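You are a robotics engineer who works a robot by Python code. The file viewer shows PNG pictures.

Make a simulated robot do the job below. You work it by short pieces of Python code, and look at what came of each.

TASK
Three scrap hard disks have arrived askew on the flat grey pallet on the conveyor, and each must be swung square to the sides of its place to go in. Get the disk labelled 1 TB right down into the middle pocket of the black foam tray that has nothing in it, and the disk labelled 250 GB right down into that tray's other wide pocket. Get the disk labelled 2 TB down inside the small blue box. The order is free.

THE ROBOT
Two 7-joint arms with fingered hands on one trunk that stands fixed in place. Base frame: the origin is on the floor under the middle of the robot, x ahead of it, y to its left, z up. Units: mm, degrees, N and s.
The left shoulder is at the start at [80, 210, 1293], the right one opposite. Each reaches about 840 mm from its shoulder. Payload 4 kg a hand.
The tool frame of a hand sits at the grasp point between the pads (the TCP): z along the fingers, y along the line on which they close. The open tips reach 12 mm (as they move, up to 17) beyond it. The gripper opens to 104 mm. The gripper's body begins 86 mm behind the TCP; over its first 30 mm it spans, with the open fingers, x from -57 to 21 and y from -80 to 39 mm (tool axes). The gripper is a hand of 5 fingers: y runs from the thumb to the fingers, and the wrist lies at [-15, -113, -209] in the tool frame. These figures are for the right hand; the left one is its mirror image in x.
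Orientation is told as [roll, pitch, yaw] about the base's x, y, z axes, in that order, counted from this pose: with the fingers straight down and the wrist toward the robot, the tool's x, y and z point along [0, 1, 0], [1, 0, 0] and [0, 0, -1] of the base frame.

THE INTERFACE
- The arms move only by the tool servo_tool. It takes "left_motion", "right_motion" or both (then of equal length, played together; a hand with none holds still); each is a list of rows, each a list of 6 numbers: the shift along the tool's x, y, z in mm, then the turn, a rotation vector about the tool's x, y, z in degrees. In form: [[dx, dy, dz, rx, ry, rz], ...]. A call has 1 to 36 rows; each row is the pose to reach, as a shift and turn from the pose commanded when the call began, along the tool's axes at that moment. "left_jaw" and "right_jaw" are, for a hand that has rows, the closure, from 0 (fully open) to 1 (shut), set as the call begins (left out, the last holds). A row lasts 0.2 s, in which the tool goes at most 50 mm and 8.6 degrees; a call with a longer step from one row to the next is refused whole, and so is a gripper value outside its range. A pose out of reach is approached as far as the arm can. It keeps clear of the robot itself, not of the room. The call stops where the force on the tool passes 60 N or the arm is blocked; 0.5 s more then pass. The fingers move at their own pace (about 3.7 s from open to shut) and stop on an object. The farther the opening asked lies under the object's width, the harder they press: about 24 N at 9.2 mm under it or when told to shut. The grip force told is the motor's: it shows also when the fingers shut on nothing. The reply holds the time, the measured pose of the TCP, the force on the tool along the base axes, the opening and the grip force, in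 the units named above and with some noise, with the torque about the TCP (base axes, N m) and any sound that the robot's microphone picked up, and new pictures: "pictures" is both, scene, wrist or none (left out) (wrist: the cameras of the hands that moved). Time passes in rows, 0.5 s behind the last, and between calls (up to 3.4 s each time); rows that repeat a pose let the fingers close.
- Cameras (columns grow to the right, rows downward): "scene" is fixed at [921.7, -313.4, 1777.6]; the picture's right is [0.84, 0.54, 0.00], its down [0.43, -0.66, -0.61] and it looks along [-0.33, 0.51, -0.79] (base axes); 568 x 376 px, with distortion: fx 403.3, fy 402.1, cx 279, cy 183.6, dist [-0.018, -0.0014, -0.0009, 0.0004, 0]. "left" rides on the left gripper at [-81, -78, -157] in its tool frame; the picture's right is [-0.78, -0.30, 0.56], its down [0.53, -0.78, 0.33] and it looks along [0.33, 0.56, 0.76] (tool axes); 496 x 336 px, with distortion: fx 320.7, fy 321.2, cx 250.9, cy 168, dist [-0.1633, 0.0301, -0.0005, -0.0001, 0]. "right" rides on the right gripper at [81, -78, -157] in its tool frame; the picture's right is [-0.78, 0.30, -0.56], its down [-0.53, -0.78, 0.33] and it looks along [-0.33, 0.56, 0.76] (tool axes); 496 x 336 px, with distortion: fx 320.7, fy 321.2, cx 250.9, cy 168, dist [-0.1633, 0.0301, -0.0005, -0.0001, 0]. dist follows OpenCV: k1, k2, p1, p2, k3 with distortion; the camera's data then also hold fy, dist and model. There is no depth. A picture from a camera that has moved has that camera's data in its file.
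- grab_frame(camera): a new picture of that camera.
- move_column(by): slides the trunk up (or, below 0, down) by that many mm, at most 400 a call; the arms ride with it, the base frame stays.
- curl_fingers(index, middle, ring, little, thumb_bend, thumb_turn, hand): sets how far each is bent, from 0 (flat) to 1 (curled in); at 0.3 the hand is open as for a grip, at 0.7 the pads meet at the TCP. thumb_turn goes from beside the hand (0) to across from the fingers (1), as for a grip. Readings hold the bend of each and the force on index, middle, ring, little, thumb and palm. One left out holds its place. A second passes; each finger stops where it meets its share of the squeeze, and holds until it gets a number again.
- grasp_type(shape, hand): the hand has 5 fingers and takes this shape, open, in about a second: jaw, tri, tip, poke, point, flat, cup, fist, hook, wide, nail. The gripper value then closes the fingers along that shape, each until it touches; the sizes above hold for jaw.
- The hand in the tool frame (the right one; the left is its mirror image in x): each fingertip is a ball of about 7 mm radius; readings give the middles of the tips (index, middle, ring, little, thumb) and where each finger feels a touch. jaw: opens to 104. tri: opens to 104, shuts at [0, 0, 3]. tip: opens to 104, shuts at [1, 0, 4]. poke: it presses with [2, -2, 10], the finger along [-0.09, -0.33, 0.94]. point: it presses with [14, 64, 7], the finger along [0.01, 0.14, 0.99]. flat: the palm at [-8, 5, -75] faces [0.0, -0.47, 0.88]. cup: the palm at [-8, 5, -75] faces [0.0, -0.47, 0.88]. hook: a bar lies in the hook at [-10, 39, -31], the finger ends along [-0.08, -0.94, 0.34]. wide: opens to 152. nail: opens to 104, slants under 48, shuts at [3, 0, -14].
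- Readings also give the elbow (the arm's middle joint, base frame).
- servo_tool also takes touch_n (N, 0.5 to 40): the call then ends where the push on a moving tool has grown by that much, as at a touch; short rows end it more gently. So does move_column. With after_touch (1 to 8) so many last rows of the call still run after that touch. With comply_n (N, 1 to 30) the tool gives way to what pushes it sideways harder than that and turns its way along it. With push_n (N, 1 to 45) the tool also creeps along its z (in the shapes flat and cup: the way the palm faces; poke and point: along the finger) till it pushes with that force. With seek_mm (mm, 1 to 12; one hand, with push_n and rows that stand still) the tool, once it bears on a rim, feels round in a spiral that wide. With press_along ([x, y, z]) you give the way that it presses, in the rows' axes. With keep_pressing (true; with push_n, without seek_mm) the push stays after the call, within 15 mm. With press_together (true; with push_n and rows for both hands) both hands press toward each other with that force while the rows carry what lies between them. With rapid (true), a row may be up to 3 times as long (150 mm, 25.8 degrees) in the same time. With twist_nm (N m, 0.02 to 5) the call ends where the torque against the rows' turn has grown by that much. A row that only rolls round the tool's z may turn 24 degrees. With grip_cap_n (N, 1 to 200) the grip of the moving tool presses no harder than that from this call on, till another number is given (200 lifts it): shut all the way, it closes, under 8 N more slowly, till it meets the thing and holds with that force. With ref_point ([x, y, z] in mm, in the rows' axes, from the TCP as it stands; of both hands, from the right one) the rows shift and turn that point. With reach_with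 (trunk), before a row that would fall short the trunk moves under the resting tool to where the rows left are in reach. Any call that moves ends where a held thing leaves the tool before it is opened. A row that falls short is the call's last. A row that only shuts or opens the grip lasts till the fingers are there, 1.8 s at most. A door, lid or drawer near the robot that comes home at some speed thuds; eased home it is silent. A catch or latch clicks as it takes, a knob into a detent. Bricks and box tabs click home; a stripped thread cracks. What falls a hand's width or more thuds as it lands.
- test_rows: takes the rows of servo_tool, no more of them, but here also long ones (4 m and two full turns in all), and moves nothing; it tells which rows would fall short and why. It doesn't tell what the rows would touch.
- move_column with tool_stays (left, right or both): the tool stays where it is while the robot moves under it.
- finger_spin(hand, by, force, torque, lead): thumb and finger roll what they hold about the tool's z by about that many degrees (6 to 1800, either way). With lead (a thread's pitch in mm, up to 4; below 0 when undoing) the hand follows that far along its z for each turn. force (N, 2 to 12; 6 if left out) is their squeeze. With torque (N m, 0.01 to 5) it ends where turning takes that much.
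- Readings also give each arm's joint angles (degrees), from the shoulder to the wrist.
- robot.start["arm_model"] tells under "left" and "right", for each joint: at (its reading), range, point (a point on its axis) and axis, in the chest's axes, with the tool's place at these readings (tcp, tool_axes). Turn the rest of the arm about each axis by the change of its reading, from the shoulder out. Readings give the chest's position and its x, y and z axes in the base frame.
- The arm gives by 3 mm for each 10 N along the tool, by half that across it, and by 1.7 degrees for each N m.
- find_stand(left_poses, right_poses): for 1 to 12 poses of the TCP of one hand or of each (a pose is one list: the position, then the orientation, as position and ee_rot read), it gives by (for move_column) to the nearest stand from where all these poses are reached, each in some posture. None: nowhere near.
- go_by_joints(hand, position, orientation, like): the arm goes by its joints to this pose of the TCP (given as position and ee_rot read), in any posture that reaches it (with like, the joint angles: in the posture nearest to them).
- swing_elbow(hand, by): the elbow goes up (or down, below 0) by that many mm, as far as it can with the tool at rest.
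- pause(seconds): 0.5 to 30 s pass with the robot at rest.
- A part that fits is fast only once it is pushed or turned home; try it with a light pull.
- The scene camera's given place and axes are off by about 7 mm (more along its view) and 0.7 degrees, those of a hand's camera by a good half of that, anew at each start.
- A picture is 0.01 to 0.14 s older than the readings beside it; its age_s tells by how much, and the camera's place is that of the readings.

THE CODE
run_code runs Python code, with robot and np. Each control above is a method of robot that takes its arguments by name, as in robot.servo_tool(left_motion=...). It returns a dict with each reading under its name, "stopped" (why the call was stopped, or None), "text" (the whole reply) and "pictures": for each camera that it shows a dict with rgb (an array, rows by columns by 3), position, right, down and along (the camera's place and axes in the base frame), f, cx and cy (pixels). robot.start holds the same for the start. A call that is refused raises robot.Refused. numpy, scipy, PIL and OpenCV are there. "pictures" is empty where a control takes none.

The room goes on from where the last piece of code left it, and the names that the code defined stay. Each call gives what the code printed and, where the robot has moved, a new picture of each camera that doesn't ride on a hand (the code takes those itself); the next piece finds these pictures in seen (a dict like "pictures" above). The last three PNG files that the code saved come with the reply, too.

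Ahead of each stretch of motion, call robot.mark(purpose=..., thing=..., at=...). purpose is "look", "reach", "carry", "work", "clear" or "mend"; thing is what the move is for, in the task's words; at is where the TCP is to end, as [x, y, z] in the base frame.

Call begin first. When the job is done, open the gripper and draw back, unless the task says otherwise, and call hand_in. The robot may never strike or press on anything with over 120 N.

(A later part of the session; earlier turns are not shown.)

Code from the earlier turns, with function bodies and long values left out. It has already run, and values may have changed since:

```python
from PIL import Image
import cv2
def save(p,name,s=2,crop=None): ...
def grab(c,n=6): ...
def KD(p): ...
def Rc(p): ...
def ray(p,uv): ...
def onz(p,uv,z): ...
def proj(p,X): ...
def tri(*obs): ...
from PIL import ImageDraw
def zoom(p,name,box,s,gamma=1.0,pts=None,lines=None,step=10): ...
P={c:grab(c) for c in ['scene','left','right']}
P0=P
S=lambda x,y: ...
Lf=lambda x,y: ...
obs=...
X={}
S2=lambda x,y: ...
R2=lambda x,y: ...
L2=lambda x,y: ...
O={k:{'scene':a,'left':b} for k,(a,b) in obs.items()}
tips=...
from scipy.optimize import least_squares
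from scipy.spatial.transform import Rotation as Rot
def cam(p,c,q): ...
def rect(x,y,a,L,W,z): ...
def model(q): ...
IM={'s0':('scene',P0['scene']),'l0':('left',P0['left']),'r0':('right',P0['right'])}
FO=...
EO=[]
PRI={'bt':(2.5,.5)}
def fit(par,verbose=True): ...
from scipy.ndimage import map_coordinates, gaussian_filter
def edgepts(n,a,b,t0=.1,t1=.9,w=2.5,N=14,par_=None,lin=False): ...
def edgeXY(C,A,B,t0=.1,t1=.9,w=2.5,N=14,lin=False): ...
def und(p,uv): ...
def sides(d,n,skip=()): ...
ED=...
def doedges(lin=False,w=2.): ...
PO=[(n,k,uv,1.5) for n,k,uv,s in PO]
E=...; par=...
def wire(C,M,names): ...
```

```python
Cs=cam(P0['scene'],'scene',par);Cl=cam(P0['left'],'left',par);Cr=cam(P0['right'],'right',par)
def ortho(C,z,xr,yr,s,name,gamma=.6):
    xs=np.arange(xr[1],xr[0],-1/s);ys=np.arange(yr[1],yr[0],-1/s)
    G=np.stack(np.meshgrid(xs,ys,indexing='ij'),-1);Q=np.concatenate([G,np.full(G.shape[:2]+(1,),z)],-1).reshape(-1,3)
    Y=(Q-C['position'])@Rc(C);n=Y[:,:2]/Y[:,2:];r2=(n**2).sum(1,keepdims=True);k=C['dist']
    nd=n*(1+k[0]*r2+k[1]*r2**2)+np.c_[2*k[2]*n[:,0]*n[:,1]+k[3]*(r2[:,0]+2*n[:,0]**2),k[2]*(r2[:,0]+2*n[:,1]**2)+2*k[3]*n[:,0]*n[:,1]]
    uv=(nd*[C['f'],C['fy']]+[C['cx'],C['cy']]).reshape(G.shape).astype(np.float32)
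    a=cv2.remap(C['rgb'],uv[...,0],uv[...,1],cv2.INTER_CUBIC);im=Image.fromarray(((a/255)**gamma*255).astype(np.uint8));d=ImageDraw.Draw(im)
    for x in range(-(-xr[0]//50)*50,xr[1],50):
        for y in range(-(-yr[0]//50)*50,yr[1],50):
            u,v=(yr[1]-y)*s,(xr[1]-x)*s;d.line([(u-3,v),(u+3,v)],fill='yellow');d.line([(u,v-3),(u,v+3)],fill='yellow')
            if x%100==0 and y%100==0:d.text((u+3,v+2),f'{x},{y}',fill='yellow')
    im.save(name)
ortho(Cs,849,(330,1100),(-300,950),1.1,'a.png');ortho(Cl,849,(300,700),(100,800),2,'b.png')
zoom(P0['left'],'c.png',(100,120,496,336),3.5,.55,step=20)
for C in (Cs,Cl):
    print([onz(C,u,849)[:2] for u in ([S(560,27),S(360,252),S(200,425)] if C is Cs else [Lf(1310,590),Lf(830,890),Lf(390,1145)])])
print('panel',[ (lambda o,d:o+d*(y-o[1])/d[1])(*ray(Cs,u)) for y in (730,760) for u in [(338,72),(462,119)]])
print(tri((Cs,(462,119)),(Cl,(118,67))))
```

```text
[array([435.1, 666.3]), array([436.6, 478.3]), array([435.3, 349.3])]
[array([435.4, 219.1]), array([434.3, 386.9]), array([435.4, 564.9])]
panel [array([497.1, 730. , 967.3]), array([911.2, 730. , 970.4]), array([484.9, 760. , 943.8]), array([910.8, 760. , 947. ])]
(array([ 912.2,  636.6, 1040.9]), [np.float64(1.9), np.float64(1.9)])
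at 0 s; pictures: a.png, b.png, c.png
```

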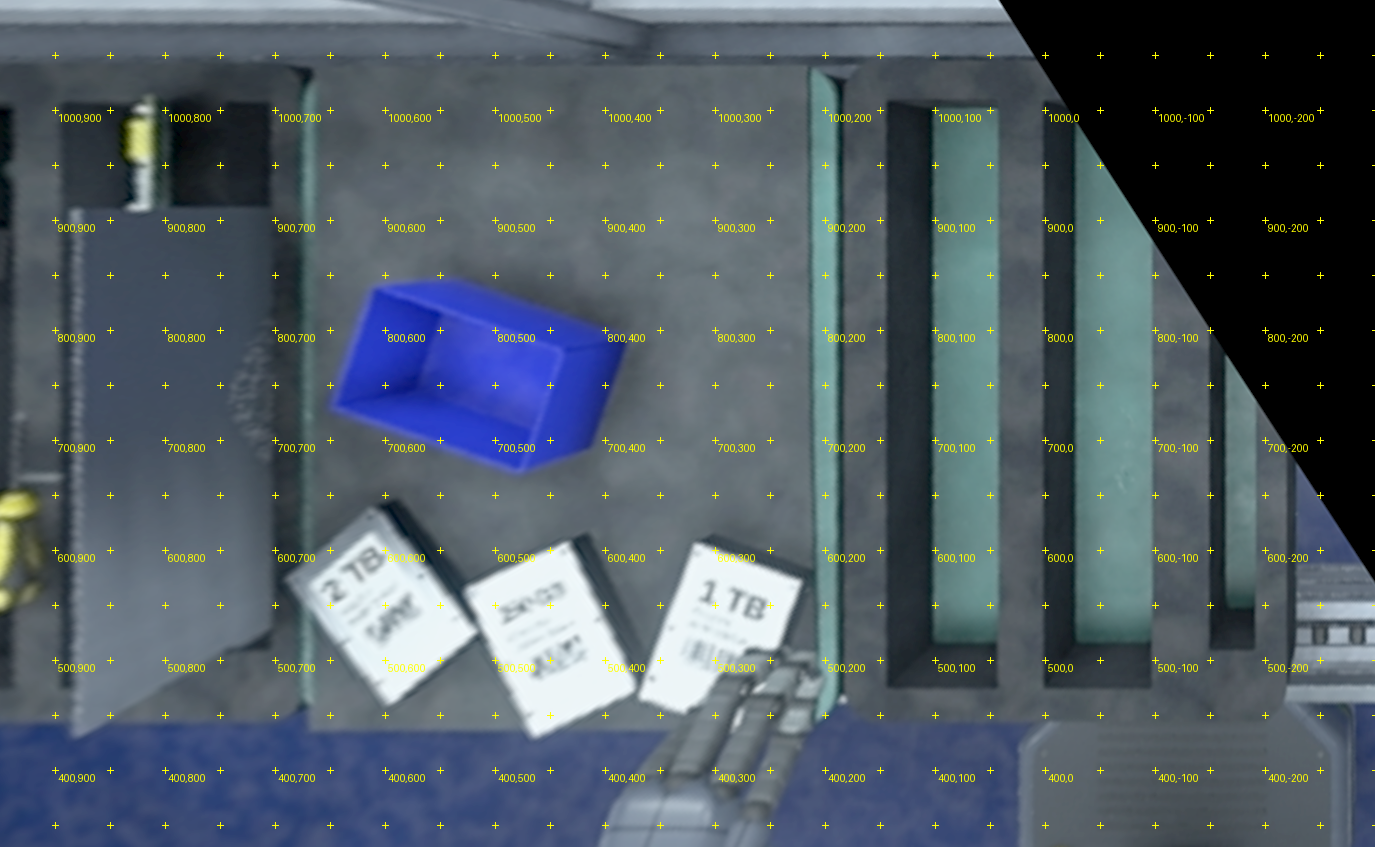

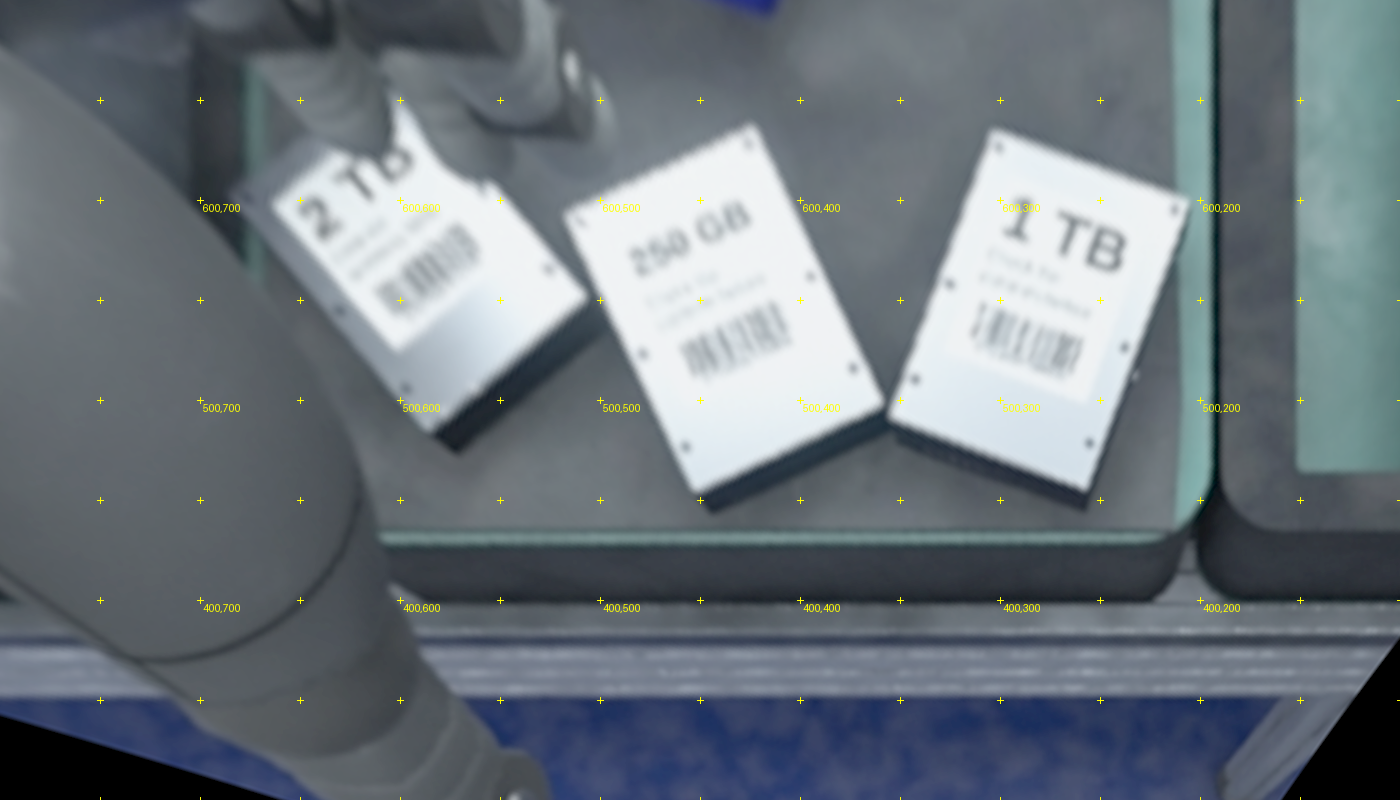

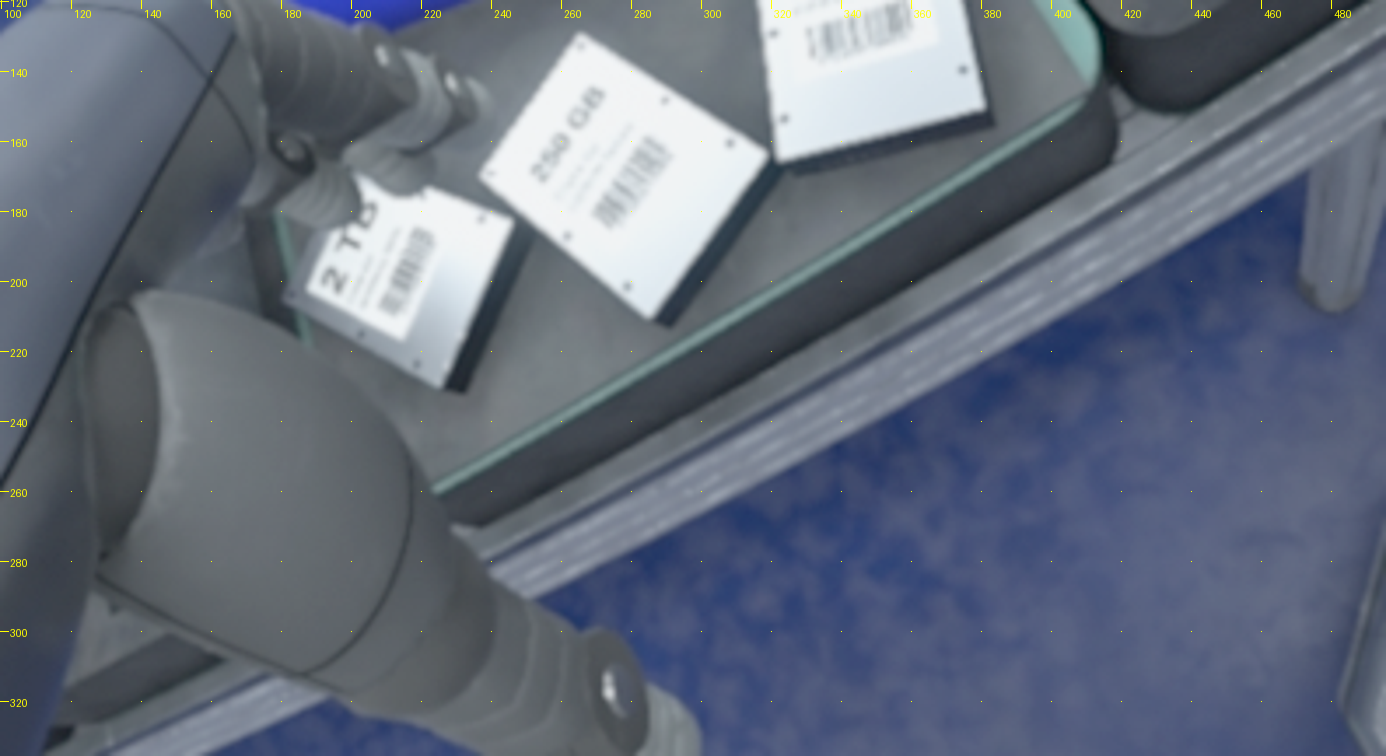

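```python
R0=np.array([[0,1,0],[1,0,0],[0,0,-1.]]).T
def RM(rpy): return Rot.from_euler('xyz',rpy,degrees=True).as_matrix()@R0
def RPY(R): return Rot.from_matrix(R@R0.T).as_euler('xyz',degrees=True)
def rot(ax,a): 
    ax={'x':[1,0,0],'y':[0,1,0],'z':[0,0,1]}[ax] if isinstance(ax,str) else ax
    return Rot.from_rotvec(np.radians(a)*np.array(ax,float)/np.linalg.norm(ax)).as_matrix()
AM=robot.start['arm_model']
def fk(h,q,cz):
    m=AM[h];R=np.eye(3);t=np.zeros(3);pts=[];axs=[]
    for i in range(7):
        p=np.array(m['point'][i]);a=np.array(m['axis'][i]);a=a/np.linalg.norm(a);pts.append(R@p+t);axs.append(R@a)
        Ri=cv2.Rodrigues(a*np.radians(q[i]-m['at'][i]))[0];t=t+R@(p-Ri@p);R=R@Ri
    o=np.array([3.8,2.2,cz])
    return R@np.array(m['tcp'])+t+o,R@np.array(m['tool_axes']).T,np.array(pts)+o,np.array(axs)
def ik(h,p,R,cz,q0,it=60,center=True):
    lo,hi=np.array(AM[h]['range']).T;q=np.array(q0,float)
    for k in range(it):
        P_,R_,pts,axs=fk(h,q,cz);e=np.r_[(p-P_)/300,Rot.from_matrix(R@R_.T).as_rotvec()]
        J=np.r_[np.cross(axs,P_-pts).T/300,axs.T];Ji=J.T@np.linalg.inv(J@J.T+1e-4*np.eye(6));dq=np.degrees(Ji@e)
        if center and k<it-5:
            g=6*(np.exp(-(q-lo)/15)-np.exp(-(hi-q)/15))*3;dq=dq+(np.eye(7)-np.linalg.pinv(J)@J)@g
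        dq*=min(1,15/(abs(dq).max()+1e-9));q=np.clip(q+dq,lo,hi)
    P_,R_,pts,axs=fk(h,q,cz)
    return q,np.linalg.norm(p-P_)+np.degrees(Rot.from_matrix(R@R_.T).magnitude()),min((q-lo).min(),(hi-q).min()),pts[3],pts[5]
poses={'1TB70':([530,280,865],RM([0,0,70])),'1TB-110':([530,280,865],RM([0,0,-110])),'250':([530,430,865],RM([0,0,-65])),
'2TB':([537,561,865],RM([20,0,-50])),'set330':([447,330,865],RM([0,0,0])),'set445':([447,445,865],RM([0,0,0])),
'hor330':([413,330,862],RM([0,-90,0])),'hor445':([413,445,862],RM([0,-90,0])),'hor445pre':([370,445,862],RM([0,-90,0])),'horlean':([413,540,862],RM([0,-90,30])),
'B':([560,-45,820],RM([0,0,-90])),'A':([560,98,820],RM([0,0,-90])),'box':([750,482,930],RM([30,0,-19]))}
for cz in (1293,1200,1100):
  print(cz)
  for k,(p,R) in poses.items():
    q,e,mg,el,wr=ik('left',np.array(p,float),R,cz,[30,30,-30,90,60,-30,0],it=100)
    print(f'{k:10s}',q.round(),round(e,1),'margin',round(mg),'elbow',el.round(),'wrist',wr.round())
```

```text
1293
1TB70      [ -9.  24.   7.  74. -38. -86.  71.] 0.0 margin 29 elbow [ 183.  191. 1012.] wrist [ 477.  179. 1074.]
1TB-110    [  33.   64.  -79.   27.  102.  -90. -121.] 0.0 margin 25 elbow [ 295.  374. 1160.] wrist [ 583.  381. 1074.]
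250        [  51.   59.  -58.   28.   86.  -81. -100.] 0.0 margin 26 elbow [ 227.  418. 1132.] wrist [ 496.  539. 1074.]
2TB        [  59.   55.  -36.   28.   71.  -67. -112.] 0.0 margin 26 elbow [ 193.  418. 1107.] wrist [ 420.  611. 1067.]
set330     [ 42.   3. -15.  99.  18. -69. -29.] 0.0 margin 46 elbow [ 76. 213. 993.] wrist [ 334.  345. 1074.]
set445     [ 51.  16.  -7.  84.  27. -73. -44.] 0.0 margin 42 elbow [ 120.  262. 1000.] wrist [ 334.  460. 1074.]
hor330     [  23.    6.   35.   27.  133. -105. -155.] 0.0 margin 10 elbow [ 99. 205. 993.] wrist [204. 345. 749.]
hor445     [  68.   35.   13.    2.  109. -115. -163.] 99.1 margin 0 elbow [ 144.  353. 1037.] wrist [211. 537. 809.]
hor445pre  [  74.   29.   12.    2.  107. -115. -157.] 48.9 margin 0 elbow [ 121.  335. 1023.] wrist [162. 503. 777.]
horlean    [  70.   33.   39.    2.  105. -105. -172.] 105.9 margin 0 elbow [ 143.  347. 1033.] wrist [186. 525. 795.]
B          [ -5.  55. -53.  24.  82. -60. -81.] 0.0 margin 22 elbow [ 320.  205. 1111.] wrist [ 575.   68. 1029.]
A          [ 17.  52. -59.  35.  84. -69. -89.] 0.0 margin 33 elbow [ 295.  294. 1100.] wrist [ 575.  211. 1029.]
box        [ 22.  74. -37.   2.  52. -27. -64.] 53.7 margin 0 elbow [ 342.  326. 1198.] wrist [ 622.  417. 1142.]
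1200
1TB70      [-35.  37.  46.  85. -57. -88.  51.] 0.0 margin 27 elbow [213. 101. 953.] wrist [ 477.  178. 1074.]
1TB-110    [  41.   75.  -89.   42.  114.  -92. -110.] 0.0 margin 23 elbow [ 288.  414. 1123.] wrist [ 583.  381. 1074.]
250        [ 59.  68. -71.  43.  99. -84. -88.] 0.0 margin 31 elbow [ 207.  457. 1084.] wrist [ 496.  539. 1074.]
2TB        [ 64.  58. -41.  44.  71. -76. -98.] 0.0 margin 39 elbow [ 176.  439. 1030.] wrist [ 420.  611. 1067.]
set330     [ 48.  12. -23. 110.  19. -86. -20.] 0.0 margin 29 elbow [105. 249. 903.] wrist [ 334.  345. 1074.]
set445     [ 59.  24. -19.  95.  30. -87. -33.] 0.0 margin 28 elbow [130. 303. 919.] wrist [ 334.  460. 1074.]
hor330     [  63.  -10.  -11.   64.  139.  -87. -141.] 0.0 margin 25 elbow [ 45. 146. 909.] wrist [204. 345. 749.]
hor445     [  44.    8.   26.   48.  128.  -95. -130.] 0.0 margin 20 elbow [104. 221. 901.] wrist [204. 460. 749.]
hor445pre  [  50.    5.   26.   52.  126.  -99. -126.] 0.0 margin 16 elbow [ 92. 210. 900.] wrist [161. 460. 749.]
horlean    [   8.   18.   83.   49.  122.  -86. -144.] 0.0 margin 28 elbow [173. 203. 915.] wrist [224. 448. 749.]
B          [  4.  59. -61.  44.  83. -67. -65.] 0.0 margin 42 elbow [ 333.  246. 1041.] wrist [ 575.   68. 1029.]
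A          [ 26.  59. -70.  52.  90. -73. -75.] 0.0 margin 42 elbow [ 302.  338. 1042.] wrist [ 575.  211. 1029.]
box        [ 29.  73. -40.  21.  39. -44. -46.] 0.0 margin 19 elbow [ 321.  361. 1101.] wrist [ 613.  432. 1119.]
1100
1TB70      [-46.  67.  71.  89. -86. -76.  34.] 0.0 margin 39 elbow [256.  -1. 977.] wrist [ 477.  179. 1074.]
1TB-110    [  43.   86.  -89.   48.  122.  -98. -103.] 0.0 margin 17 elbow [ 286.  429. 1081.] wrist [ 583.  381. 1074.]
250        [ 62.  80. -75.  49. 109. -88. -79.] 0.0 margin 27 elbow [ 203.  480. 1045.] wrist [ 496.  539. 1074.]
2TB        [ 69.  69. -49.  50.  81. -81. -87.] 0.0 margin 34 elbow [168. 472. 980.] wrist [ 420.  611. 1067.]
set330     [ 79.  50. -67. 115.  47. -87.  14.] 0.0 margin 28 elbow [105. 434. 901.] wrist [ 334.  345. 1074.]
set445     [ 78.  45. -46. 100.  49. -91. -12.] 0.0 margin 24 elbow [108. 413. 881.] wrist [ 334.  460. 1074.]
hor330     [  63.  -18.  -10.   90.  135.  -74. -128.] 0.0 margin 29 elbow [ 28. 113. 821.] wrist [204. 345. 749.]
hor445     [  45.    0.   19.   76.  133.  -79. -117.] 0.0 margin 31 elbow [ 74. 194. 800.] wrist [204. 460. 749.]
hor445pre  [  46.   -3.   25.   79.  132.  -84. -113.] 0.0 margin 31 elbow [ 64. 180. 802.] wrist [161. 460. 749.]
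horlean    [  45.    0.   15.   76.  153.  -58. -146.] 0.0 margin 11 elbow [ 72. 194. 800.] wrist [224. 448. 749.]
B          [  8.  70. -66.  53.  89. -73. -54.] 0.0 margin 42 elbow [354. 269. 990.] wrist [ 575.   68. 1029.]
A          [ 29.  71. -74.  60.  99. -77. -65.] 0.0 margin 38 elbow [ 318.  365. 1000.] wrist [ 575.  211. 1029.]
box        [ 30.  82. -37.  25.  38. -56. -44.] 0.0 margin 23 elbow [ 329.  369. 1041.] wrist [ 613.  432. 1119.]
at 0 s; pictures: none, as the robot has not moved
```

```python
from scipy.spatial.transform import Slerp
from scipy.ndimage import gaussian_filter1d
last=robot.start
def pose(h='left',r=None):
    r=r or last; return np.array(r[h+'_position'],float),RM(r[h+'_ee_rot'])
def path(start,wps,v=40,w=7.5,rnd=0.5,acc=2,n=None):
    W=[start]+[(np.array(p,float),R) for p,R in wps]
    seg=[max(np.linalg.norm(b[0]-a[0])/v,np.degrees(Rot.from_matrix(b[1]@a[1].T).magnitude())/w,1e-3) for a,b in zip(W,W[1:])]
    s=np.r_[0,np.cumsum(seg)];ss=np.linspace(0,s[-1],1201)
    Pp=np.stack([np.interp(ss,s,[a[0][i] for a in W]) for i in range(3)],1)
    Q=Slerp(s,Rot.from_matrix([a[1] for a in W]))(np.clip(ss,0,s[-1])).as_quat()
    for i in range(1,len(Q)):
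        if Q[i]@Q[i-1]<0:Q[i]*=-1
    Z=np.c_[Pp,Q]
    if len(W)>2 and rnd>0:
        Ze=np.r_[2*Z[0]-Z[:0:-1],Z,2*Z[-1]-Z[-2::-1]];Z=gaussian_filter1d(Ze,rnd/ss[1],axis=0)[1200:2401]
    N=n or 1
    while True:
        k=np.arange(N);sp=np.minimum(1,np.minimum(k+1,N-k)/(acc+1))
        if n or sp.sum()>=s[-1]:break
        N+=1
    u=np.cumsum(sp)/sp.sum()*s[-1];Z=np.stack([np.interp(u,ss,Z[:,i]) for i in range(7)],1)
    return [(z[:3],Rot.from_quat(z[3:]).as_matrix()) for z in Z]
def torows(start,ps):
    p0,R_=start
    return [[float(x) for x in np.r_[R_.T@(p-p0),Rot.from_matrix(R_.T@R).as_rotvec(degrees=True)]] for p,R in ps]
def show(r,h='left'):
    print('t',r['clock'],'stopped:',r['stopped'])
    for k in r:
        if k.startswith(h) and k not in (h+'_shape',): print(' ',k[len(h)+1:],r[k])
    print('  chest',r['chest position'],[ (k,r[k]) for k in r if 'sound' in k or 'heard' in k])
def go(wps,h='left',v=40,w=7.5,rnd=.5,acc=2,hold=0,quiet=False,**kw):
    global last
    st=pose(h);rows=torows(st,path(st,wps,v,w,rnd,acc));rows+=[rows[-1]]*hold
    if 'jaw' in kw: kw[h+'_jaw']=kw.pop('jaw')
    last=robot.servo_tool(**{h+'_motion':rows},**kw)
    if not quiet: print(len(rows),'rows');show(last,h)
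    return last
def test(wps,h='left'):
    r=robot.test_rows(**{h+'_motion':torows(pose(h),[(np.array(p,float),R) for p,R in wps])});print(r['text']);return r
test([([500,415,1090],RM([0,0,-65])),([530,430,865],RM([0,0,-65]))])
test([([400,-380,1184],RM([0,0,0]))],'right')
test([([430,-380,1150],RM([0,0,0]))],'right')
print(robot.find_stand(left_poses=[[*map(float,p),*map(float,RPY(R))] for k,(p,R) in poses.items() if k!='1TB70'])['text'])
for tgt in ([500,415,1090],[524,428,1060]):
  q1,e,mg,el,wr=ik('left',np.array(tgt,float),RM([0,0,-65]),1293,[50,60,-60,50,90,-80,-90]);print(q1,e,mg)
  for t in np.linspace(0,1,9):
    P_,R_,pts,_=fk('left',np.array(AM['left']['at'])*(1-t)+q1*t,1293);print(P_,RPY(R_),pts[3])
```

```text
left hand would fall short: row 1, 2 (row 1: joint 1, 2 at its end (1 is at the shoulder); short by 50.0 mm and 13.0 degrees; another posture of the arm reaches the last pose; with reach_with the robot looks for a place from which the rows are in reach)
left fingertips at the last pose, as now bent (base frame): [[548.0, 374.0, 863.0], [564.0, 380.0, 862.0], [580.0, 386.0, 866.0], [592.0, 395.0, 885.0], [504.0, 482.0, 864.0]]
every row is in reach
right fingertips at the last pose, as now bent (base frame): [[456.0, -375.0, 1180.0], [457.0, -392.0, 1179.0], [457.0, -409.0, 1183.0], [455.0, -424.0, 1202.0], [339.0, -381.0, 1181.0]]
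every row is in reach
right fingertips at the last pose, as now bent (base frame): [[486.0, -375.0, 1146.0], [487.0, -392.0, 1145.0], [487.0, -409.0, 1149.0], [485.0, -424.0, 1168.0], [369.0, -381.0, 1147.0]]
solution.py:74: UserWarning: Gimbal lock detected. Setting third angle to zero since it is not possible to uniquely determine all angles.
by: None
[ 68.5  81.8 -74.8  61.1 110.9 -88.4 -72.3] 7.232601030608165e-14 26.598458102577766
[ 288.8  352.  1197.6] [ 0.  -0.1  0. ] [  44.4  476.7 1159. ]
[ 249.8  324.5 1090.7] [-27.7  13.1  -6. ] [ -24.8  400.  1085.6]
[ 252.3  240.5 1036.8] [-55.4   5.4 -15.7] [ -34.7  303.1 1032. ]
[ 306.4  153.  1050.1] [-71.4 -15.8 -19.8] [  15.1  224.7 1000.5]
[ 380.   100.  1112.4] [-72.7 -39.8 -24.4] [103.6 195.9 994.1]
[ 441.7   85.3 1176.5] [-50.1 -55.6 -45.3] [ 194.5  230.1 1015.9]
[ 491.6  110.3 1193.4] [-15.5 -49.2 -73.5] [ 248.8  316.1 1067.6]
[ 529.7  209.8 1150.3] [ -2.5 -27.1 -76.6] [ 240.4  418.9 1147. ]
[ 500.  415. 1090.] [  0.  -0. -65.] [ 171.4  493.1 1246.1]
[ 63.2  79.5 -74.2  51.2 108.1 -88.1 -78.2] 6.379143941737236e-13 26.887607556782825
[ 288.8  352.  1197.6] [ 0.  -0.1  0. ] [  44.4  476.7 1159. ]
[ 252.   329.1 1089.4] [-27.8  13.3  -6.2] [ -23.   402.2 1086.7]
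[ 252.8  247.  1027. ] [-55.6   6.4 -16.2] [ -34.3  307.7 1033.5]
[ 304.9  153.4 1028.9] [-72.3 -13.7 -20.7] [  11.8  229.1 1001.6]
[ 381.1   89.6 1081.5] [-74.7 -36.8 -24.9] [ 96.9 195.9 993.7]
[ 450.    67.2 1139.1] [-55.6 -52.8 -42.6] [ 188.5  222.4 1013.1]
[ 507.9   93.4 1152.4] [-22.  -48.7 -69.6] [ 249.5  301.  1061.7]
[ 551.7  204.1 1110. ] [ -5.6 -27.5 -75.1] [ 253.1  401.3 1137.7]
[ 524.  428. 1060.] [  0.   0. -65.] [ 196.3  481.5 1234. ]
at 0 s; pictures: scene
```

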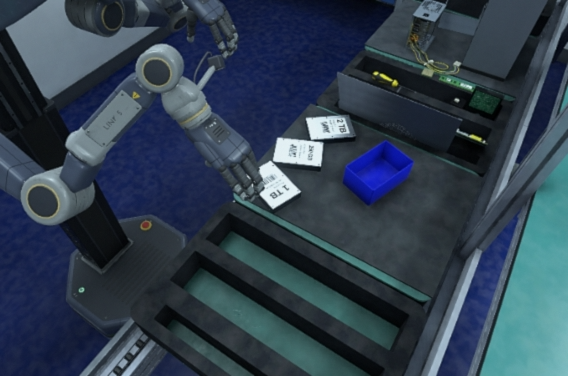

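```python
import warnings;warnings.filterwarnings('ignore')
PL=lambda p,R:[*map(float,p),*map(float,RPY(R))]
for k,(p,R) in poses.items():
    print(k,np.round(PL(p,R)),robot.find_stand(left_poses=[PL(p,R)])['text'])
```

```text
1TB70 [530. 280. 865.   0.   0.  70.] by: 0.0
1TB-110 [ 530.  280.  865.    0.    0. -110.] by: -200.0
250 [530. 430. 865.   0.   0. -65.] by: -200.0
2TB [537. 561. 865.  20.   0. -50.] by: -200.0
set330 [447. 330. 865.   0.   0.   0.] by: 0.0
set445 [447. 445. 865.   0.   0.   0.] by: 0.0
hor330 [413. 330. 862.   0. -90.   0.] by: -100.0
hor445 [413. 445. 862.   0. -90.   0.] by: -200.0
hor445pre [370. 445. 862.   0. -90.   0.] by: -200.0
horlean [413. 540. 862.  30. -90.   0.] by: -200.0
B [560. -45. 820.   0.   0. -90.] by: -100.0
A [560.  98. 820.   0.   0. -90.] by: -200.0
box [750. 482. 930.  30.   0. -19.] by: None
at 0 s; pictures: scene
```

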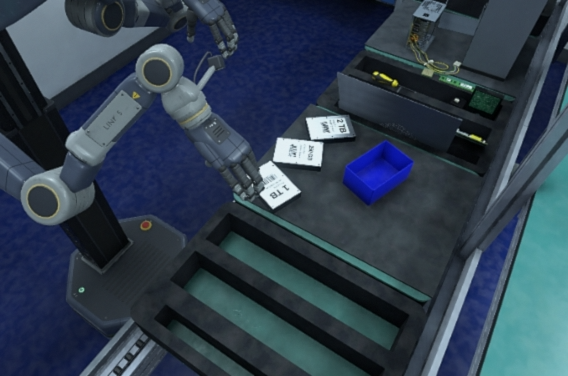

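```python
for lean in (30,35,40,45,50,60):
  for pitch in (0,-10,-20):
    R=rot('z',-19)@rot('x',lean)@rot('y',pitch)@R0;p=np.array([750,482,930.])
    wr=p+R@[15,-113,-209]
    print(lean,pitch,wr,np.linalg.norm(wr[:2]-[81,210]).round(),robot.find_stand(left_poses=[PL(p,R)])['text'])
for x in (740,760,770,780,790):
    print(x,x-113-81);test([([x,-195,1084],RM([0,0,0]))],'right')
```

```text
30 0 [ 613.4  432.3 1118.5] 577.0 by: None
30 -10 [ 584.4  454.3 1098.8] 560.0 by: -200.0
30 -20 [ 560.6  477.5 1074.1] 549.0 by: -200.0
35 0 [ 608.1  417.1 1109.8] 566.0 by: -200.0
35 -10 [ 579.7  440.7 1091.1] 549.0 by: -200.0
35 -20 [ 556.6  465.9 1067.8] 540.0 by: -200.0
40 0 [ 603.2  402.6 1099.7] 557.0 by: -200.0
40 -10 [ 575.2  427.7 1082.3] 540.0 by: -200.0
40 -20 [ 552.7  454.8 1060.5] 531.0 by: -200.0
45 0 [ 598.5  389.1 1088.4] 548.0 by: -200.0
45 -10 [ 571.1  415.6 1072.3] 531.0 by: -200.0
45 -20 [ 549.1  444.4 1052.2] 524.0 by: -200.0
50 0 [ 594.2  376.5 1075.8] 540.0 by: -200.0
50 -10 [ 567.2  404.3 1061.2] 524.0 by: -200.0
50 -20 [ 545.8  434.7 1042.9] 516.0 by: -200.0
60 0 [ 586.7  354.7 1047.5] 526.0 by: -200.0
60 -10 [ 560.4  384.7 1036.1] 510.0 by: -200.0
60 -20 [ 540.   417.8 1021.9] 504.0 by: -200.0
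740 546
every row is in reach
right fingertips at the last pose, as now bent (base frame): [[797.0, -191.0, 1081.0], [798.0, -208.0, 1080.0], [798.0, -225.0, 1084.0], [795.0, -240.0, 1102.0], [680.0, -197.0, 1081.0]]
760 566
every row is in reach
right fingertips at the last pose, as now bent (base frame): [[817.0, -191.0, 1081.0], [818.0, -208.0, 1080.0], [818.0, -225.0, 1084.0], [815.0, -240.0, 1103.0], [700.0, -197.0, 1081.0]]
770 576
every row is in reach
right fingertips at the last pose, as now bent (base frame): [[827.0, -191.0, 1081.0], [828.0, -208.0, 1080.0], [828.0, -225.0, 1084.0], [825.0, -240.0, 1103.0], [710.0, -197.0, 1081.0]]
780 586
every row is in reach
right fingertips at the last pose, as now bent (base frame): [[837.0, -191.0, 1081.0], [838.0, -208.0, 1080.0], [838.0, -225.0, 1084.0], [835.0, -240.0, 1103.0], [720.0, -197.0, 1081.0]]
790 596
every row is in reach
right fingertips at the last pose, as now bent (base frame): [[847.0, -191.0, 1081.0], [848.0, -208.0, 1080.0], [848.0, -225.0, 1084.0], [845.0, -240.0, 1103.0], [730.0, -197.0, 1081.0]]
at 0 s; pictures: scene
```

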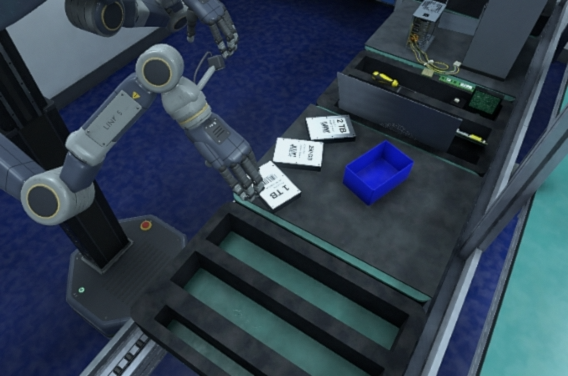

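```python
robot.mark(purpose='clear',thing='black foam tray',at=[430,-340,1184])
go([([430,-340,1184],RM([0,0,0]))],'right',v=46)
IM['s1']=('scene',grab('scene'));IM['r1']=('right',grab('right'))
save(IM['r1'][1],'a.png',2)
```

```text
12 rows
t 3.4 stopped: None
  position [429.3, -339.5, 1183.8]
  ee_rot [-0.1, 0.1, 0.1]
  wrist_force [0.5, 0.4, 0.9]
  wrist_torque [-0.01, -0.02, 0.03]
  opening 103.5
  grip_force 0.1
  bend [0.3, 0.3, 0.3, 0.3, 0.3, 0.97]
  finger forces [0.0, 0.0, 0.1, 0.1, 0.0, 0.1]
  fingertips [[5.9, 58.5, 2.5], [-11.6, 59.2, 3.7], [-27.5, 59.0, 0.3], [-43.2, 57.4, -19.1], [0.1, -59.0, 2.1]]
  joint angles [75.6, 72.8, -51.2, 114.0, 69.4, -98.7, 23.1]
  elbow [132.1, -487.8, 1190.3]
  joints allow a turn about the tool's z of [60.0, -120.0]
  chest [2.4, -0.2, 1293.6] []
at 3 s; pictures: scene, a.png
```

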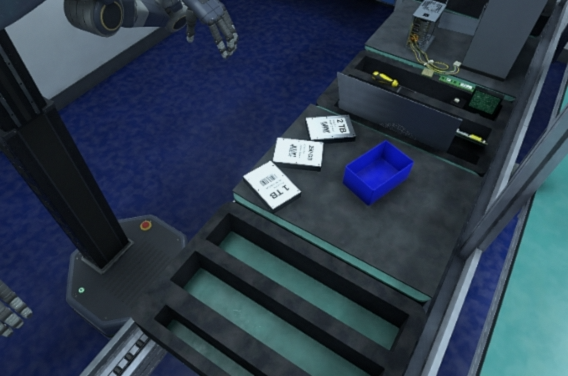

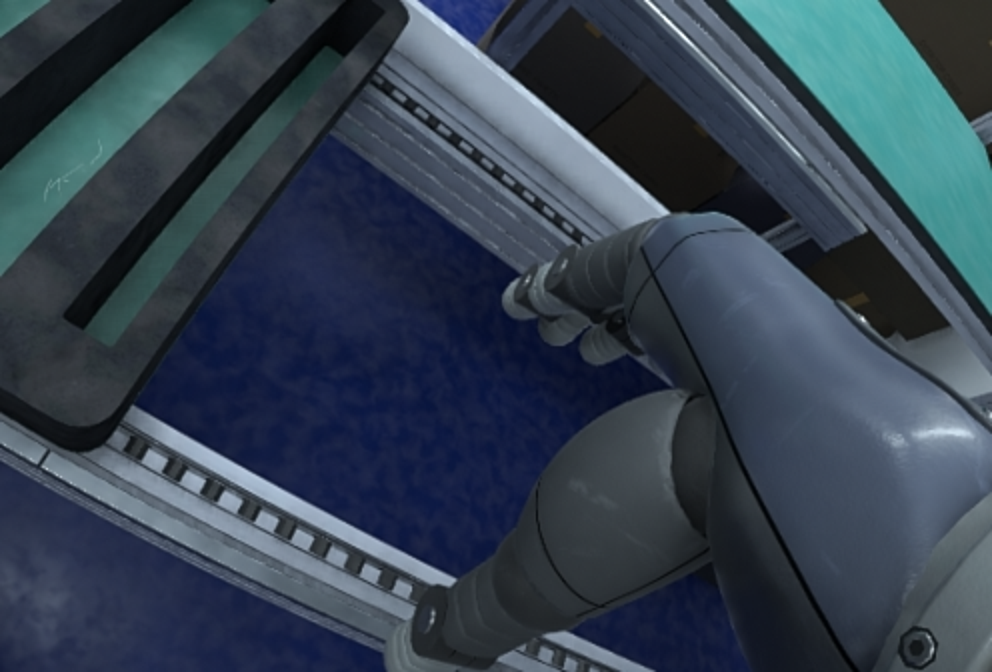

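```python
robot.mark(purpose='reach',thing='disk labelled 250 GB',at=[525,428,866])
try:
    last=robot.go_by_joints(hand='left',position=[525,428,1110],orientation=[0,0,-65],like=[55,70,-55,52,90,-85,-75]);show(last)
except robot.Refused as e: print('refused',e)
```

```text
refused it found no way there; nothing moved
at 3 s; pictures: scene
```

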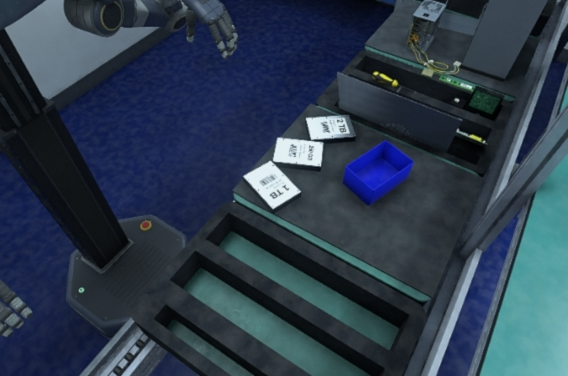

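```python
qs=np.array(last['left_joint angles'])
def dev(q1,cz=1293,q0=None):
    q0=qs if q0 is None else q0
    F=[fk('left',q0*(1-t)+q1*t,cz) for t in np.linspace(0,1,15)];Pp=np.array([f[0] for f in F]);a,b=Pp[0],Pp[-1]
    t=np.clip((Pp-a)@(b-a)/((b-a)@(b-a)),0,1)
    return np.linalg.norm(Pp-a-t[:,None]*(b-a),axis=1).max(),min(a[2],b[2])-Pp[:,2].min(),min(f[2][3][1] for f in F)
rng=np.random.default_rng(0)
lo,hi=np.array(AM['left']['range']).T
for p,rpy in [([525,428,1110],[0,0,-65]),([525,428,1000],[0,0,-65]),([525,428,1110],[0,0,-30]),([500,400,1100],[0,0,0]),([500,350,1100],[0,0,-30]),([500,350,1100],[0,0,-65]),([530,280,1110],[0,0,-110]),([530,280,1110],[0,0,70]),([530,280,940],[0,0,70]),([450,350,1000],[0,0,0]),([500,400,1110],[0,-30,-30])]:
    out=[]
    for k in range(40):
        q0=np.array([rng.uniform(-80,70),rng.uniform(10,80),rng.uniform(-70,120),70,rng.uniform(-60,120),-85,rng.uniform(-120,60)])
        q,e,mg,el,wr=ik('left',np.array(p,float),RM(rpy),1293,q0,it=25,center=False)
        if e<.5 and mg>4 and q[1]>0: out.append((*dev(q),q,el))
    out.sort(key=lambda o:o[0]+max(0,o[1]-50)*3)
    print(p,rpy,len(out))
    for o in out[:2]: print('   ',np.round(o[:3]),o[3].round(),o[4].round())
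```

```text
[525, 428, 1110] [0, 0, -65] 7
    [298.  96. 193.] [ 60.  80. -60.  51.  99. -97. -74.] [ 211.  474. 1230.]
    [287. 111. 194.] [  58.   76.  -50.   51.   89. -102.  -73.] [ 222.  461. 1207.]
[525, 428, 1000] [0, 0, -65] 19
    [285.  51. 196.] [  53.   61.  -37.   48.   70. -100.  -84.] [ 224.  421. 1133.]
    [288.  40. 197.] [ 55.  62. -44.  48.  76. -97. -83.] [ 217.  432. 1143.]
[525, 428, 1110] [0, 0, -30] 9
    [254. 115. 197.] [ 61.  63. -39.  74.  67. -94. -37.] [ 195.  445. 1145.]
    [258. 125. 196.] [ 57.  61. -31.  74.  61. -98. -39.] [ 209.  429. 1132.]
[500, 400, 1100] [0, 0, 0] 38
    [235.  85. 199.] [ 74.  63. -59.  97.  58. -84.   7.] [ 138.  467. 1148.]
    [238.  97. 200.] [ 69.  57. -51.  97.  52. -90.   3.] [ 154.  446. 1121.]
[500, 350, 1100] [0, 0, -30] 5
    [225.  79. 200.] [ 68.  62. -55.  92.  73. -87. -21.] [ 161.  458. 1144.]
    [231.  92. 199.] [ 63.  57. -45.  92.  66. -94. -24.] [ 178.  434. 1117.]
[500, 350, 1100] [0, 0, -65] 3
    [243.  83. 198.] [ 61.  68. -53.  73.  89. -98. -58.] [ 199.  457. 1170.]
    [244.  87. 198.] [  60.   66.  -49.   73.   86. -101.  -58.] [ 204.  450. 1161.]
[530, 280, 1110] [0, 0, -110] 0
[530, 280, 1110] [0, 0, 70] 12
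    [304. 238. 113.] [ -22.   52.   25.   89.  -60. -109.   38.] [ 287.  118. 1095.]
    [303. 239. 100.] [ -26.   53.   30.   89.  -63. -106.   36.] [ 285.  102. 1101.]
[530, 280, 940] [0, 0, 70] 29
    [286.  33. 207.] [  35.   44.  -66.   83.    3. -106.   93.] [ 237.  344. 1074.]
    [288.  30. 207.] [  36.   45.  -67.   83.    4. -106.   93.] [ 239.  347. 1077.]
[450, 350, 1000] [0, 0, 0] 37
    [213.  25. 191.] [ 82.  35. -65. 110.  37. -84.  -0.] [  86.  376. 1043.]
    [159.  71. 139.] [-20.  35.  65. 110.  -4. -99. -50.] [ 230.  139. 1043.]
[500, 400, 1110] [0, -30, -30] 23
    [203.  81. 196.] [ 86.  49. -54.  89.  93. -70. -48.] [  81.  432. 1090.]
    [210.  93. 193.] [ 80.  44. -43.  89.  86. -77. -48.] [ 104.  409. 1069.]
at 3 s; pictures: none, as the robot has not moved
```

```python
def t1(wps,h='left'):
    r=robot.test_rows(**{h+'_motion':torows(pose(h),[(np.array(p,float),R) for p,R in wps])});return r['text'].split('\n')[0]
end=([525,428,960],RM([0,0,-65]))
for via in [[([420,300,950],0)],[([400,220,950],0)],[([330,250,950],0)],[([450,350,950],0)],[([350,350,950],0)],[([380,330,950],30)],[([450,200,1100],0)],[([400,150,1000],-40)],[([420,330,950],40),([520,400,950],20)],[([420,220,930],0),([530,280,940],0)]]:
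    print(via,t1([(p,RM([0,0,y])) for p,y in via]+[end]))
out=[]
for k in range(500):
    p=np.array([rng.uniform(420,530),rng.uniform(300,430),rng.uniform(980,1110)]);rpy=[rng.uniform(-30,0),rng.uniform(-30,0),rng.uniform(-65,-10)]
    q,e,mg,el,wr=ik('left',p,RM(rpy),1293,[rng.uniform(30,80),rng.uniform(20,60),rng.uniform(-60,0),90,70,-85,-30],it=12,center=False)
    if e<.5 and mg>8 and q[1]>10:
        d=dev(q)
        if d[0]<185 and d[1]<42: out.append((np.linalg.norm(p-[525,428,1090])/40+np.degrees(Rot.from_matrix(RM(rpy)@RM([0,0,-65]).T).magnitude())/7.5,p,np.array(rpy),np.array(d),q))
out.sort(key=lambda o:o[0])
for o in out[:12]:print(*[np.round(x) for x in o])
```

```text
[([420, 300, 950], 0)] left hand would fall short: row 2 (row 2: joint 1, 2 at its end (1 is at the shoulder); short by 38.0 mm and 14.0 degrees; another posture of the arm reaches the last pose; with reach_with the robot looks for a place from which the rows are in reach)
[([400, 220, 950], 0)] left hand would fall short: row 2 (row 2: joint 1, 2 at its end (1 is at the shoulder); short by 48.0 mm and 13.0 degrees; another posture of the arm reaches the last pose; with reach_with the robot looks for a place from which the rows are in reach)
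[([330, 250, 950], 0)] left hand would fall short: row 2 (row 2: joint 1, 2 at its end (1 is at the shoulder); short by 42.0 mm and 10.0 degrees; another posture of the arm reaches the last pose; with reach_with the robot looks for a place from which the rows are in reach)
[([450, 350, 950], 0)] left hand would fall short: row 2 (row 2: joint 1, 2 at its end (1 is at the shoulder); short by 29.0 mm and 16.0 degrees; another posture of the arm reaches the last pose; with reach_with the robot looks for a place from which the rows are in reach)
[([350, 350, 950], 0)] left hand would fall short: row 2 (row 2: joint 1, 2 at its end (1 is at the shoulder); short by 34.0 mm and 11.0 degrees; another posture of the arm reaches the last pose; with reach_with the robot looks for a place from which the rows are in reach)
[([380, 330, 950], 30)] left hand would fall short: row 2 (row 2: joint 1, 2 at its end (1 is at the shoulder); short by 29.0 mm and 15.0 degrees; another posture of the arm reaches the last pose; with reach_with the robot looks for a place from which the rows are in reach)
[([450, 200, 1100], 0)] left hand would fall short: row 1, 2 (row 1: joint 1, 2 at its end (1 is at the shoulder); short by 94.0 mm and 0.0 degrees; another posture of the arm reaches the last pose; with reach_with the robot looks for a place from which the rows are in reach)
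[([400, 150, 1000], -40)] left hand would fall short: row 2 (row 2: joint 1, 2 at its end (1 is at the shoulder); short by 89.0 mm and 8.0 degrees; another posture of the arm reaches the last pose; with reach_with the robot looks for a place from which the rows are in reach)
[([420, 330, 950], 40), ([520, 400, 950], 20)] left hand would fall short: row 3 (row 3: joint 1, 2 at its end (1 is at the shoulder); short by 11.0 mm and 29.0 degrees; another posture of the arm reaches the last pose; with reach_with the robot looks for a place from which the rows are in reach)
[([420, 220, 930], 0), ([530, 280, 940], 0)] left hand would fall short: row 2, 3 (row 2: joint 1 at its end (1 is at the shoulder); short by 46.0 mm and 0.0 degrees; another posture of the arm reaches the last pose; with reach_with the robot looks for a place from which the rows are in reach)
at 3 s; pictures: scene
```

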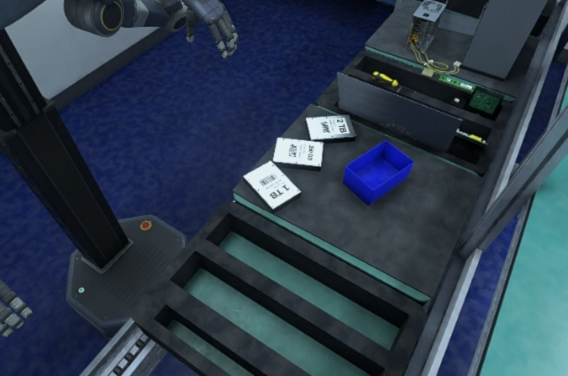

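```python
from scipy.optimize import minimize
goalp,goalR=np.array([525,428,1090]),RM([0,0,-65])
cands=[]
for D,Sk in ((260,70),(225,55),(192,46),(165,35),(135,25)):
    def cost(q):
        P_,R_,pts,_=fk('left',q,1293);d=dev(q)
        return np.hypot(np.linalg.norm(P_-goalp)/40,np.degrees(Rot.from_matrix(R_@goalR.T).magnitude())/7.5)+.01*max(0,d[0]-D)**2+.01*max(0,d[1]-Sk)**2+.01*max(0,1000-P_[2])**2+.01*max(0,195-d[2])**2
    s=minimize(cost,[70,40,-50,90,70,-80,-30],bounds=list(zip(np.maximum(lo+12,[10,15,-200,0,-200,-200,-200]),hi-15)),method='L-BFGS-B',options=dict(maxiter=60,eps=1e-3))
    P_,R_,pts,_=fk('left',s.x,1293);print(D,round(s.fun,1),s.x.round(),P_,RPY(R_),np.round(dev(s.x)),pts[3],pts[5]);cands.append((P_,RPY(R_),s.x))
```

```text
260 0.9 [ 66.  69. -55.  65.  91. -96. -70.] [ 503.3  410.7 1079.8] [  2.6  -1.8 -63.3] [261.  71. 198.] [ 180.   468.  1174.5] [ 454.3  520.3 1286. ]
225 2.2 [ 75.  64. -60.  81.  94. -89. -63.] [ 476.5  377.5 1083.2] [  6.1  -5.7 -60.8] [227.  55. 199.] [ 133.   471.6 1154.1] [ 405.   490.7 1280.6]
192 3.8 [ 82.  59. -65.  98.  92. -85. -54.] [ 441.9  321.8 1076.5] [  6.1  -7.5 -59.7] [195.  41. 199.] [  99.8  461.8 1129.9] [ 365.   438.7 1269.7]
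165 5.1 [ 89.  52. -66. 111.  89. -91. -48.] [ 385.2  294.4 1072.3] [  5.7  -5.7 -59.8] [167.  35. 196.] [  66.2  441.  1101.3] [ 313.   407.2 1269.7]
135 8.9 [ 67.  40. -69. 101.  82. -93. -28.] [ 383.8  159.8 1002. ] [-22.2  -2.3 -58.9] [141.   0. 201.] [ 139.3  390.6 1060.1] [ 401.   311.4 1185.3]
at 3 s; pictures: none, as the robot has not moved
```

```python
for p,rpy,q in cands[1:4]:
    try:
        last=robot.go_by_joints(hand='left',position=[float(x) for x in p],orientation=[float(x) for x in rpy],like=[float(x) for x in q]);show(last);break
    except robot.Refused as e: print('refused',e)
print(t1([([525,428,1100],RM([0,0,-65]))]))
```

```text
refused it found no way there; nothing moved
refused it found no way there; nothing moved
refused it found no way there; nothing moved
left hand would fall short: row 1 (row 1: joint 1, 2 at its end (1 is at the shoulder); short by 77.0 mm and 18.0 degrees; another posture of the arm reaches the last pose; with reach_with the robot looks for a place from which the rows are in reach)
at 3 s; pictures: scene
```

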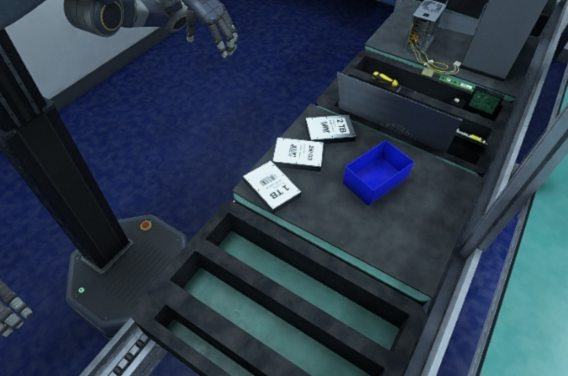

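```python
for p,rpy in [([525,428,1110],[0,0,-65]),([525,428,1020],[0,0,-65]),([525,428,960],[0,0,-65]),([525,380,1080],[0,0,-50])]:
    try:
        last=robot.go_by_joints(hand='left',position=p,orientation=rpy);show(last);break
    except robot.Refused as e: print('refused',e)
```

```text
refused it found no way there; nothing moved
t 10.2 stopped: None
  position [525.7, 427.6, 1020.0]
  ee_rot [0.1, -0.1, -65.0]
  wrist_force [-0.8, 0.0, -0.1]
  wrist_torque [-0.02, -0.01, -0.03]
  opening 103.8
  grip_force 0.0
  bend [0.3, 0.3, 0.3, 0.3, 0.3, 0.97]
  finger forces [0.0, 0.1, 0.1, 0.0, 0.0, 0.0]
  fingertips [[-5.7, 58.0, 2.6], [11.1, 59.2, 4.4], [28.1, 59.4, -0.1], [42.4, 56.5, -19.0], [-0.6, -59.2, 2.0]]
  joint angles [56.4, 64.5, -45.5, 50.2, 78.7, -97.9, -80.6]
  elbow [213.4, 439.3, 1154.3]
  chest [3.2, -0.1, 1292.9] []
at 10 s; pictures: scene
```

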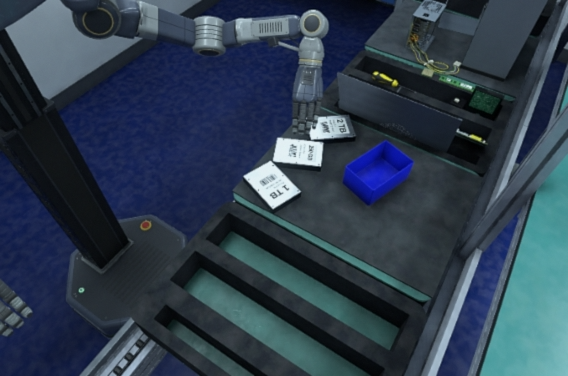

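```python
IM['l2']=('left',grab('left'));IM['s2']=('scene',grab('scene'));RD={'s2':last}
dz=np.array([0,0,154])
def seqtest(seq,dz=dz):
    print(t1([(np.array(p)+dz,RM(r) if len(np.shape(r))==1 else r) for p,r in seq]))
seqtest([([525,428,866],[0,0,-65]),([447,445,866],[0,0,0]),([447,445,910],[0,0,0]),([370,445,900],[0,-45,0]),([370,445,862],[0,-90,0]),([413,445,862],[0,-90,0]),([430,420,960],[0,-60,0]),([560,98,960],[0,0,-90]),([560,98,820],[0,0,-90]),([560,-45,960],[0,0,-90]),([560,-45,820],[0,0,-90]),([530,280,866],[0,0,-110])])
seqtest([([530,280,866],[0,0,-110]),([447,340,866],[0,0,0]),([447,340,910],[0,0,0]),([370,340,900],[0,-45,0]),([370,340,862],[0,-90,0]),([413,340,862],[0,-90,0]),([430,320,960],[0,-60,0]),([560,-45,960],[0,0,-90]),([560,-45,820],[0,0,-90])])
seqtest([([537,561,866],[20,0,-50]),([447,470,866],[20,0,0]),([447,470,910],[20,0,0]),([370,480,900],[0,-45,20]),([370,480,862],[0,-90,30]),([413,500,862],[0,-90,30]),([430,480,960],[0,-60,30]),([750,482,1030],[30,0,-19]),([750,482,930],[30,0,-19])])
DE=[(d+a,d+b) for d in '1g2' for a,b in [('TL','TR'),('TR','BR'),('BR','BL'),('BL','TL')]]
def wire(C,M,names):
    out=[]
    for a,b in names:
        Q=np.linspace(M[a],M[b],30);Y=(Q-C['position'])@Rc(C);ok=(Y[:,2]>20)&(np.hypot(Y[:,0],Y[:,1])<1.2*Y[:,2])
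        if ok.sum()>1: out.append(proj(C,Q[ok]))
    return out
zoom(IM['l2'][1],'a.png',(0,0,496,336),2.8,.7,lines=wire(cam(IM['l2'][1],'left',par),model(par),DE),step=50)
```

```text
every row is in reach
every row is in reach
every row is in reach
at 10 s; pictures: scene, a.png
```

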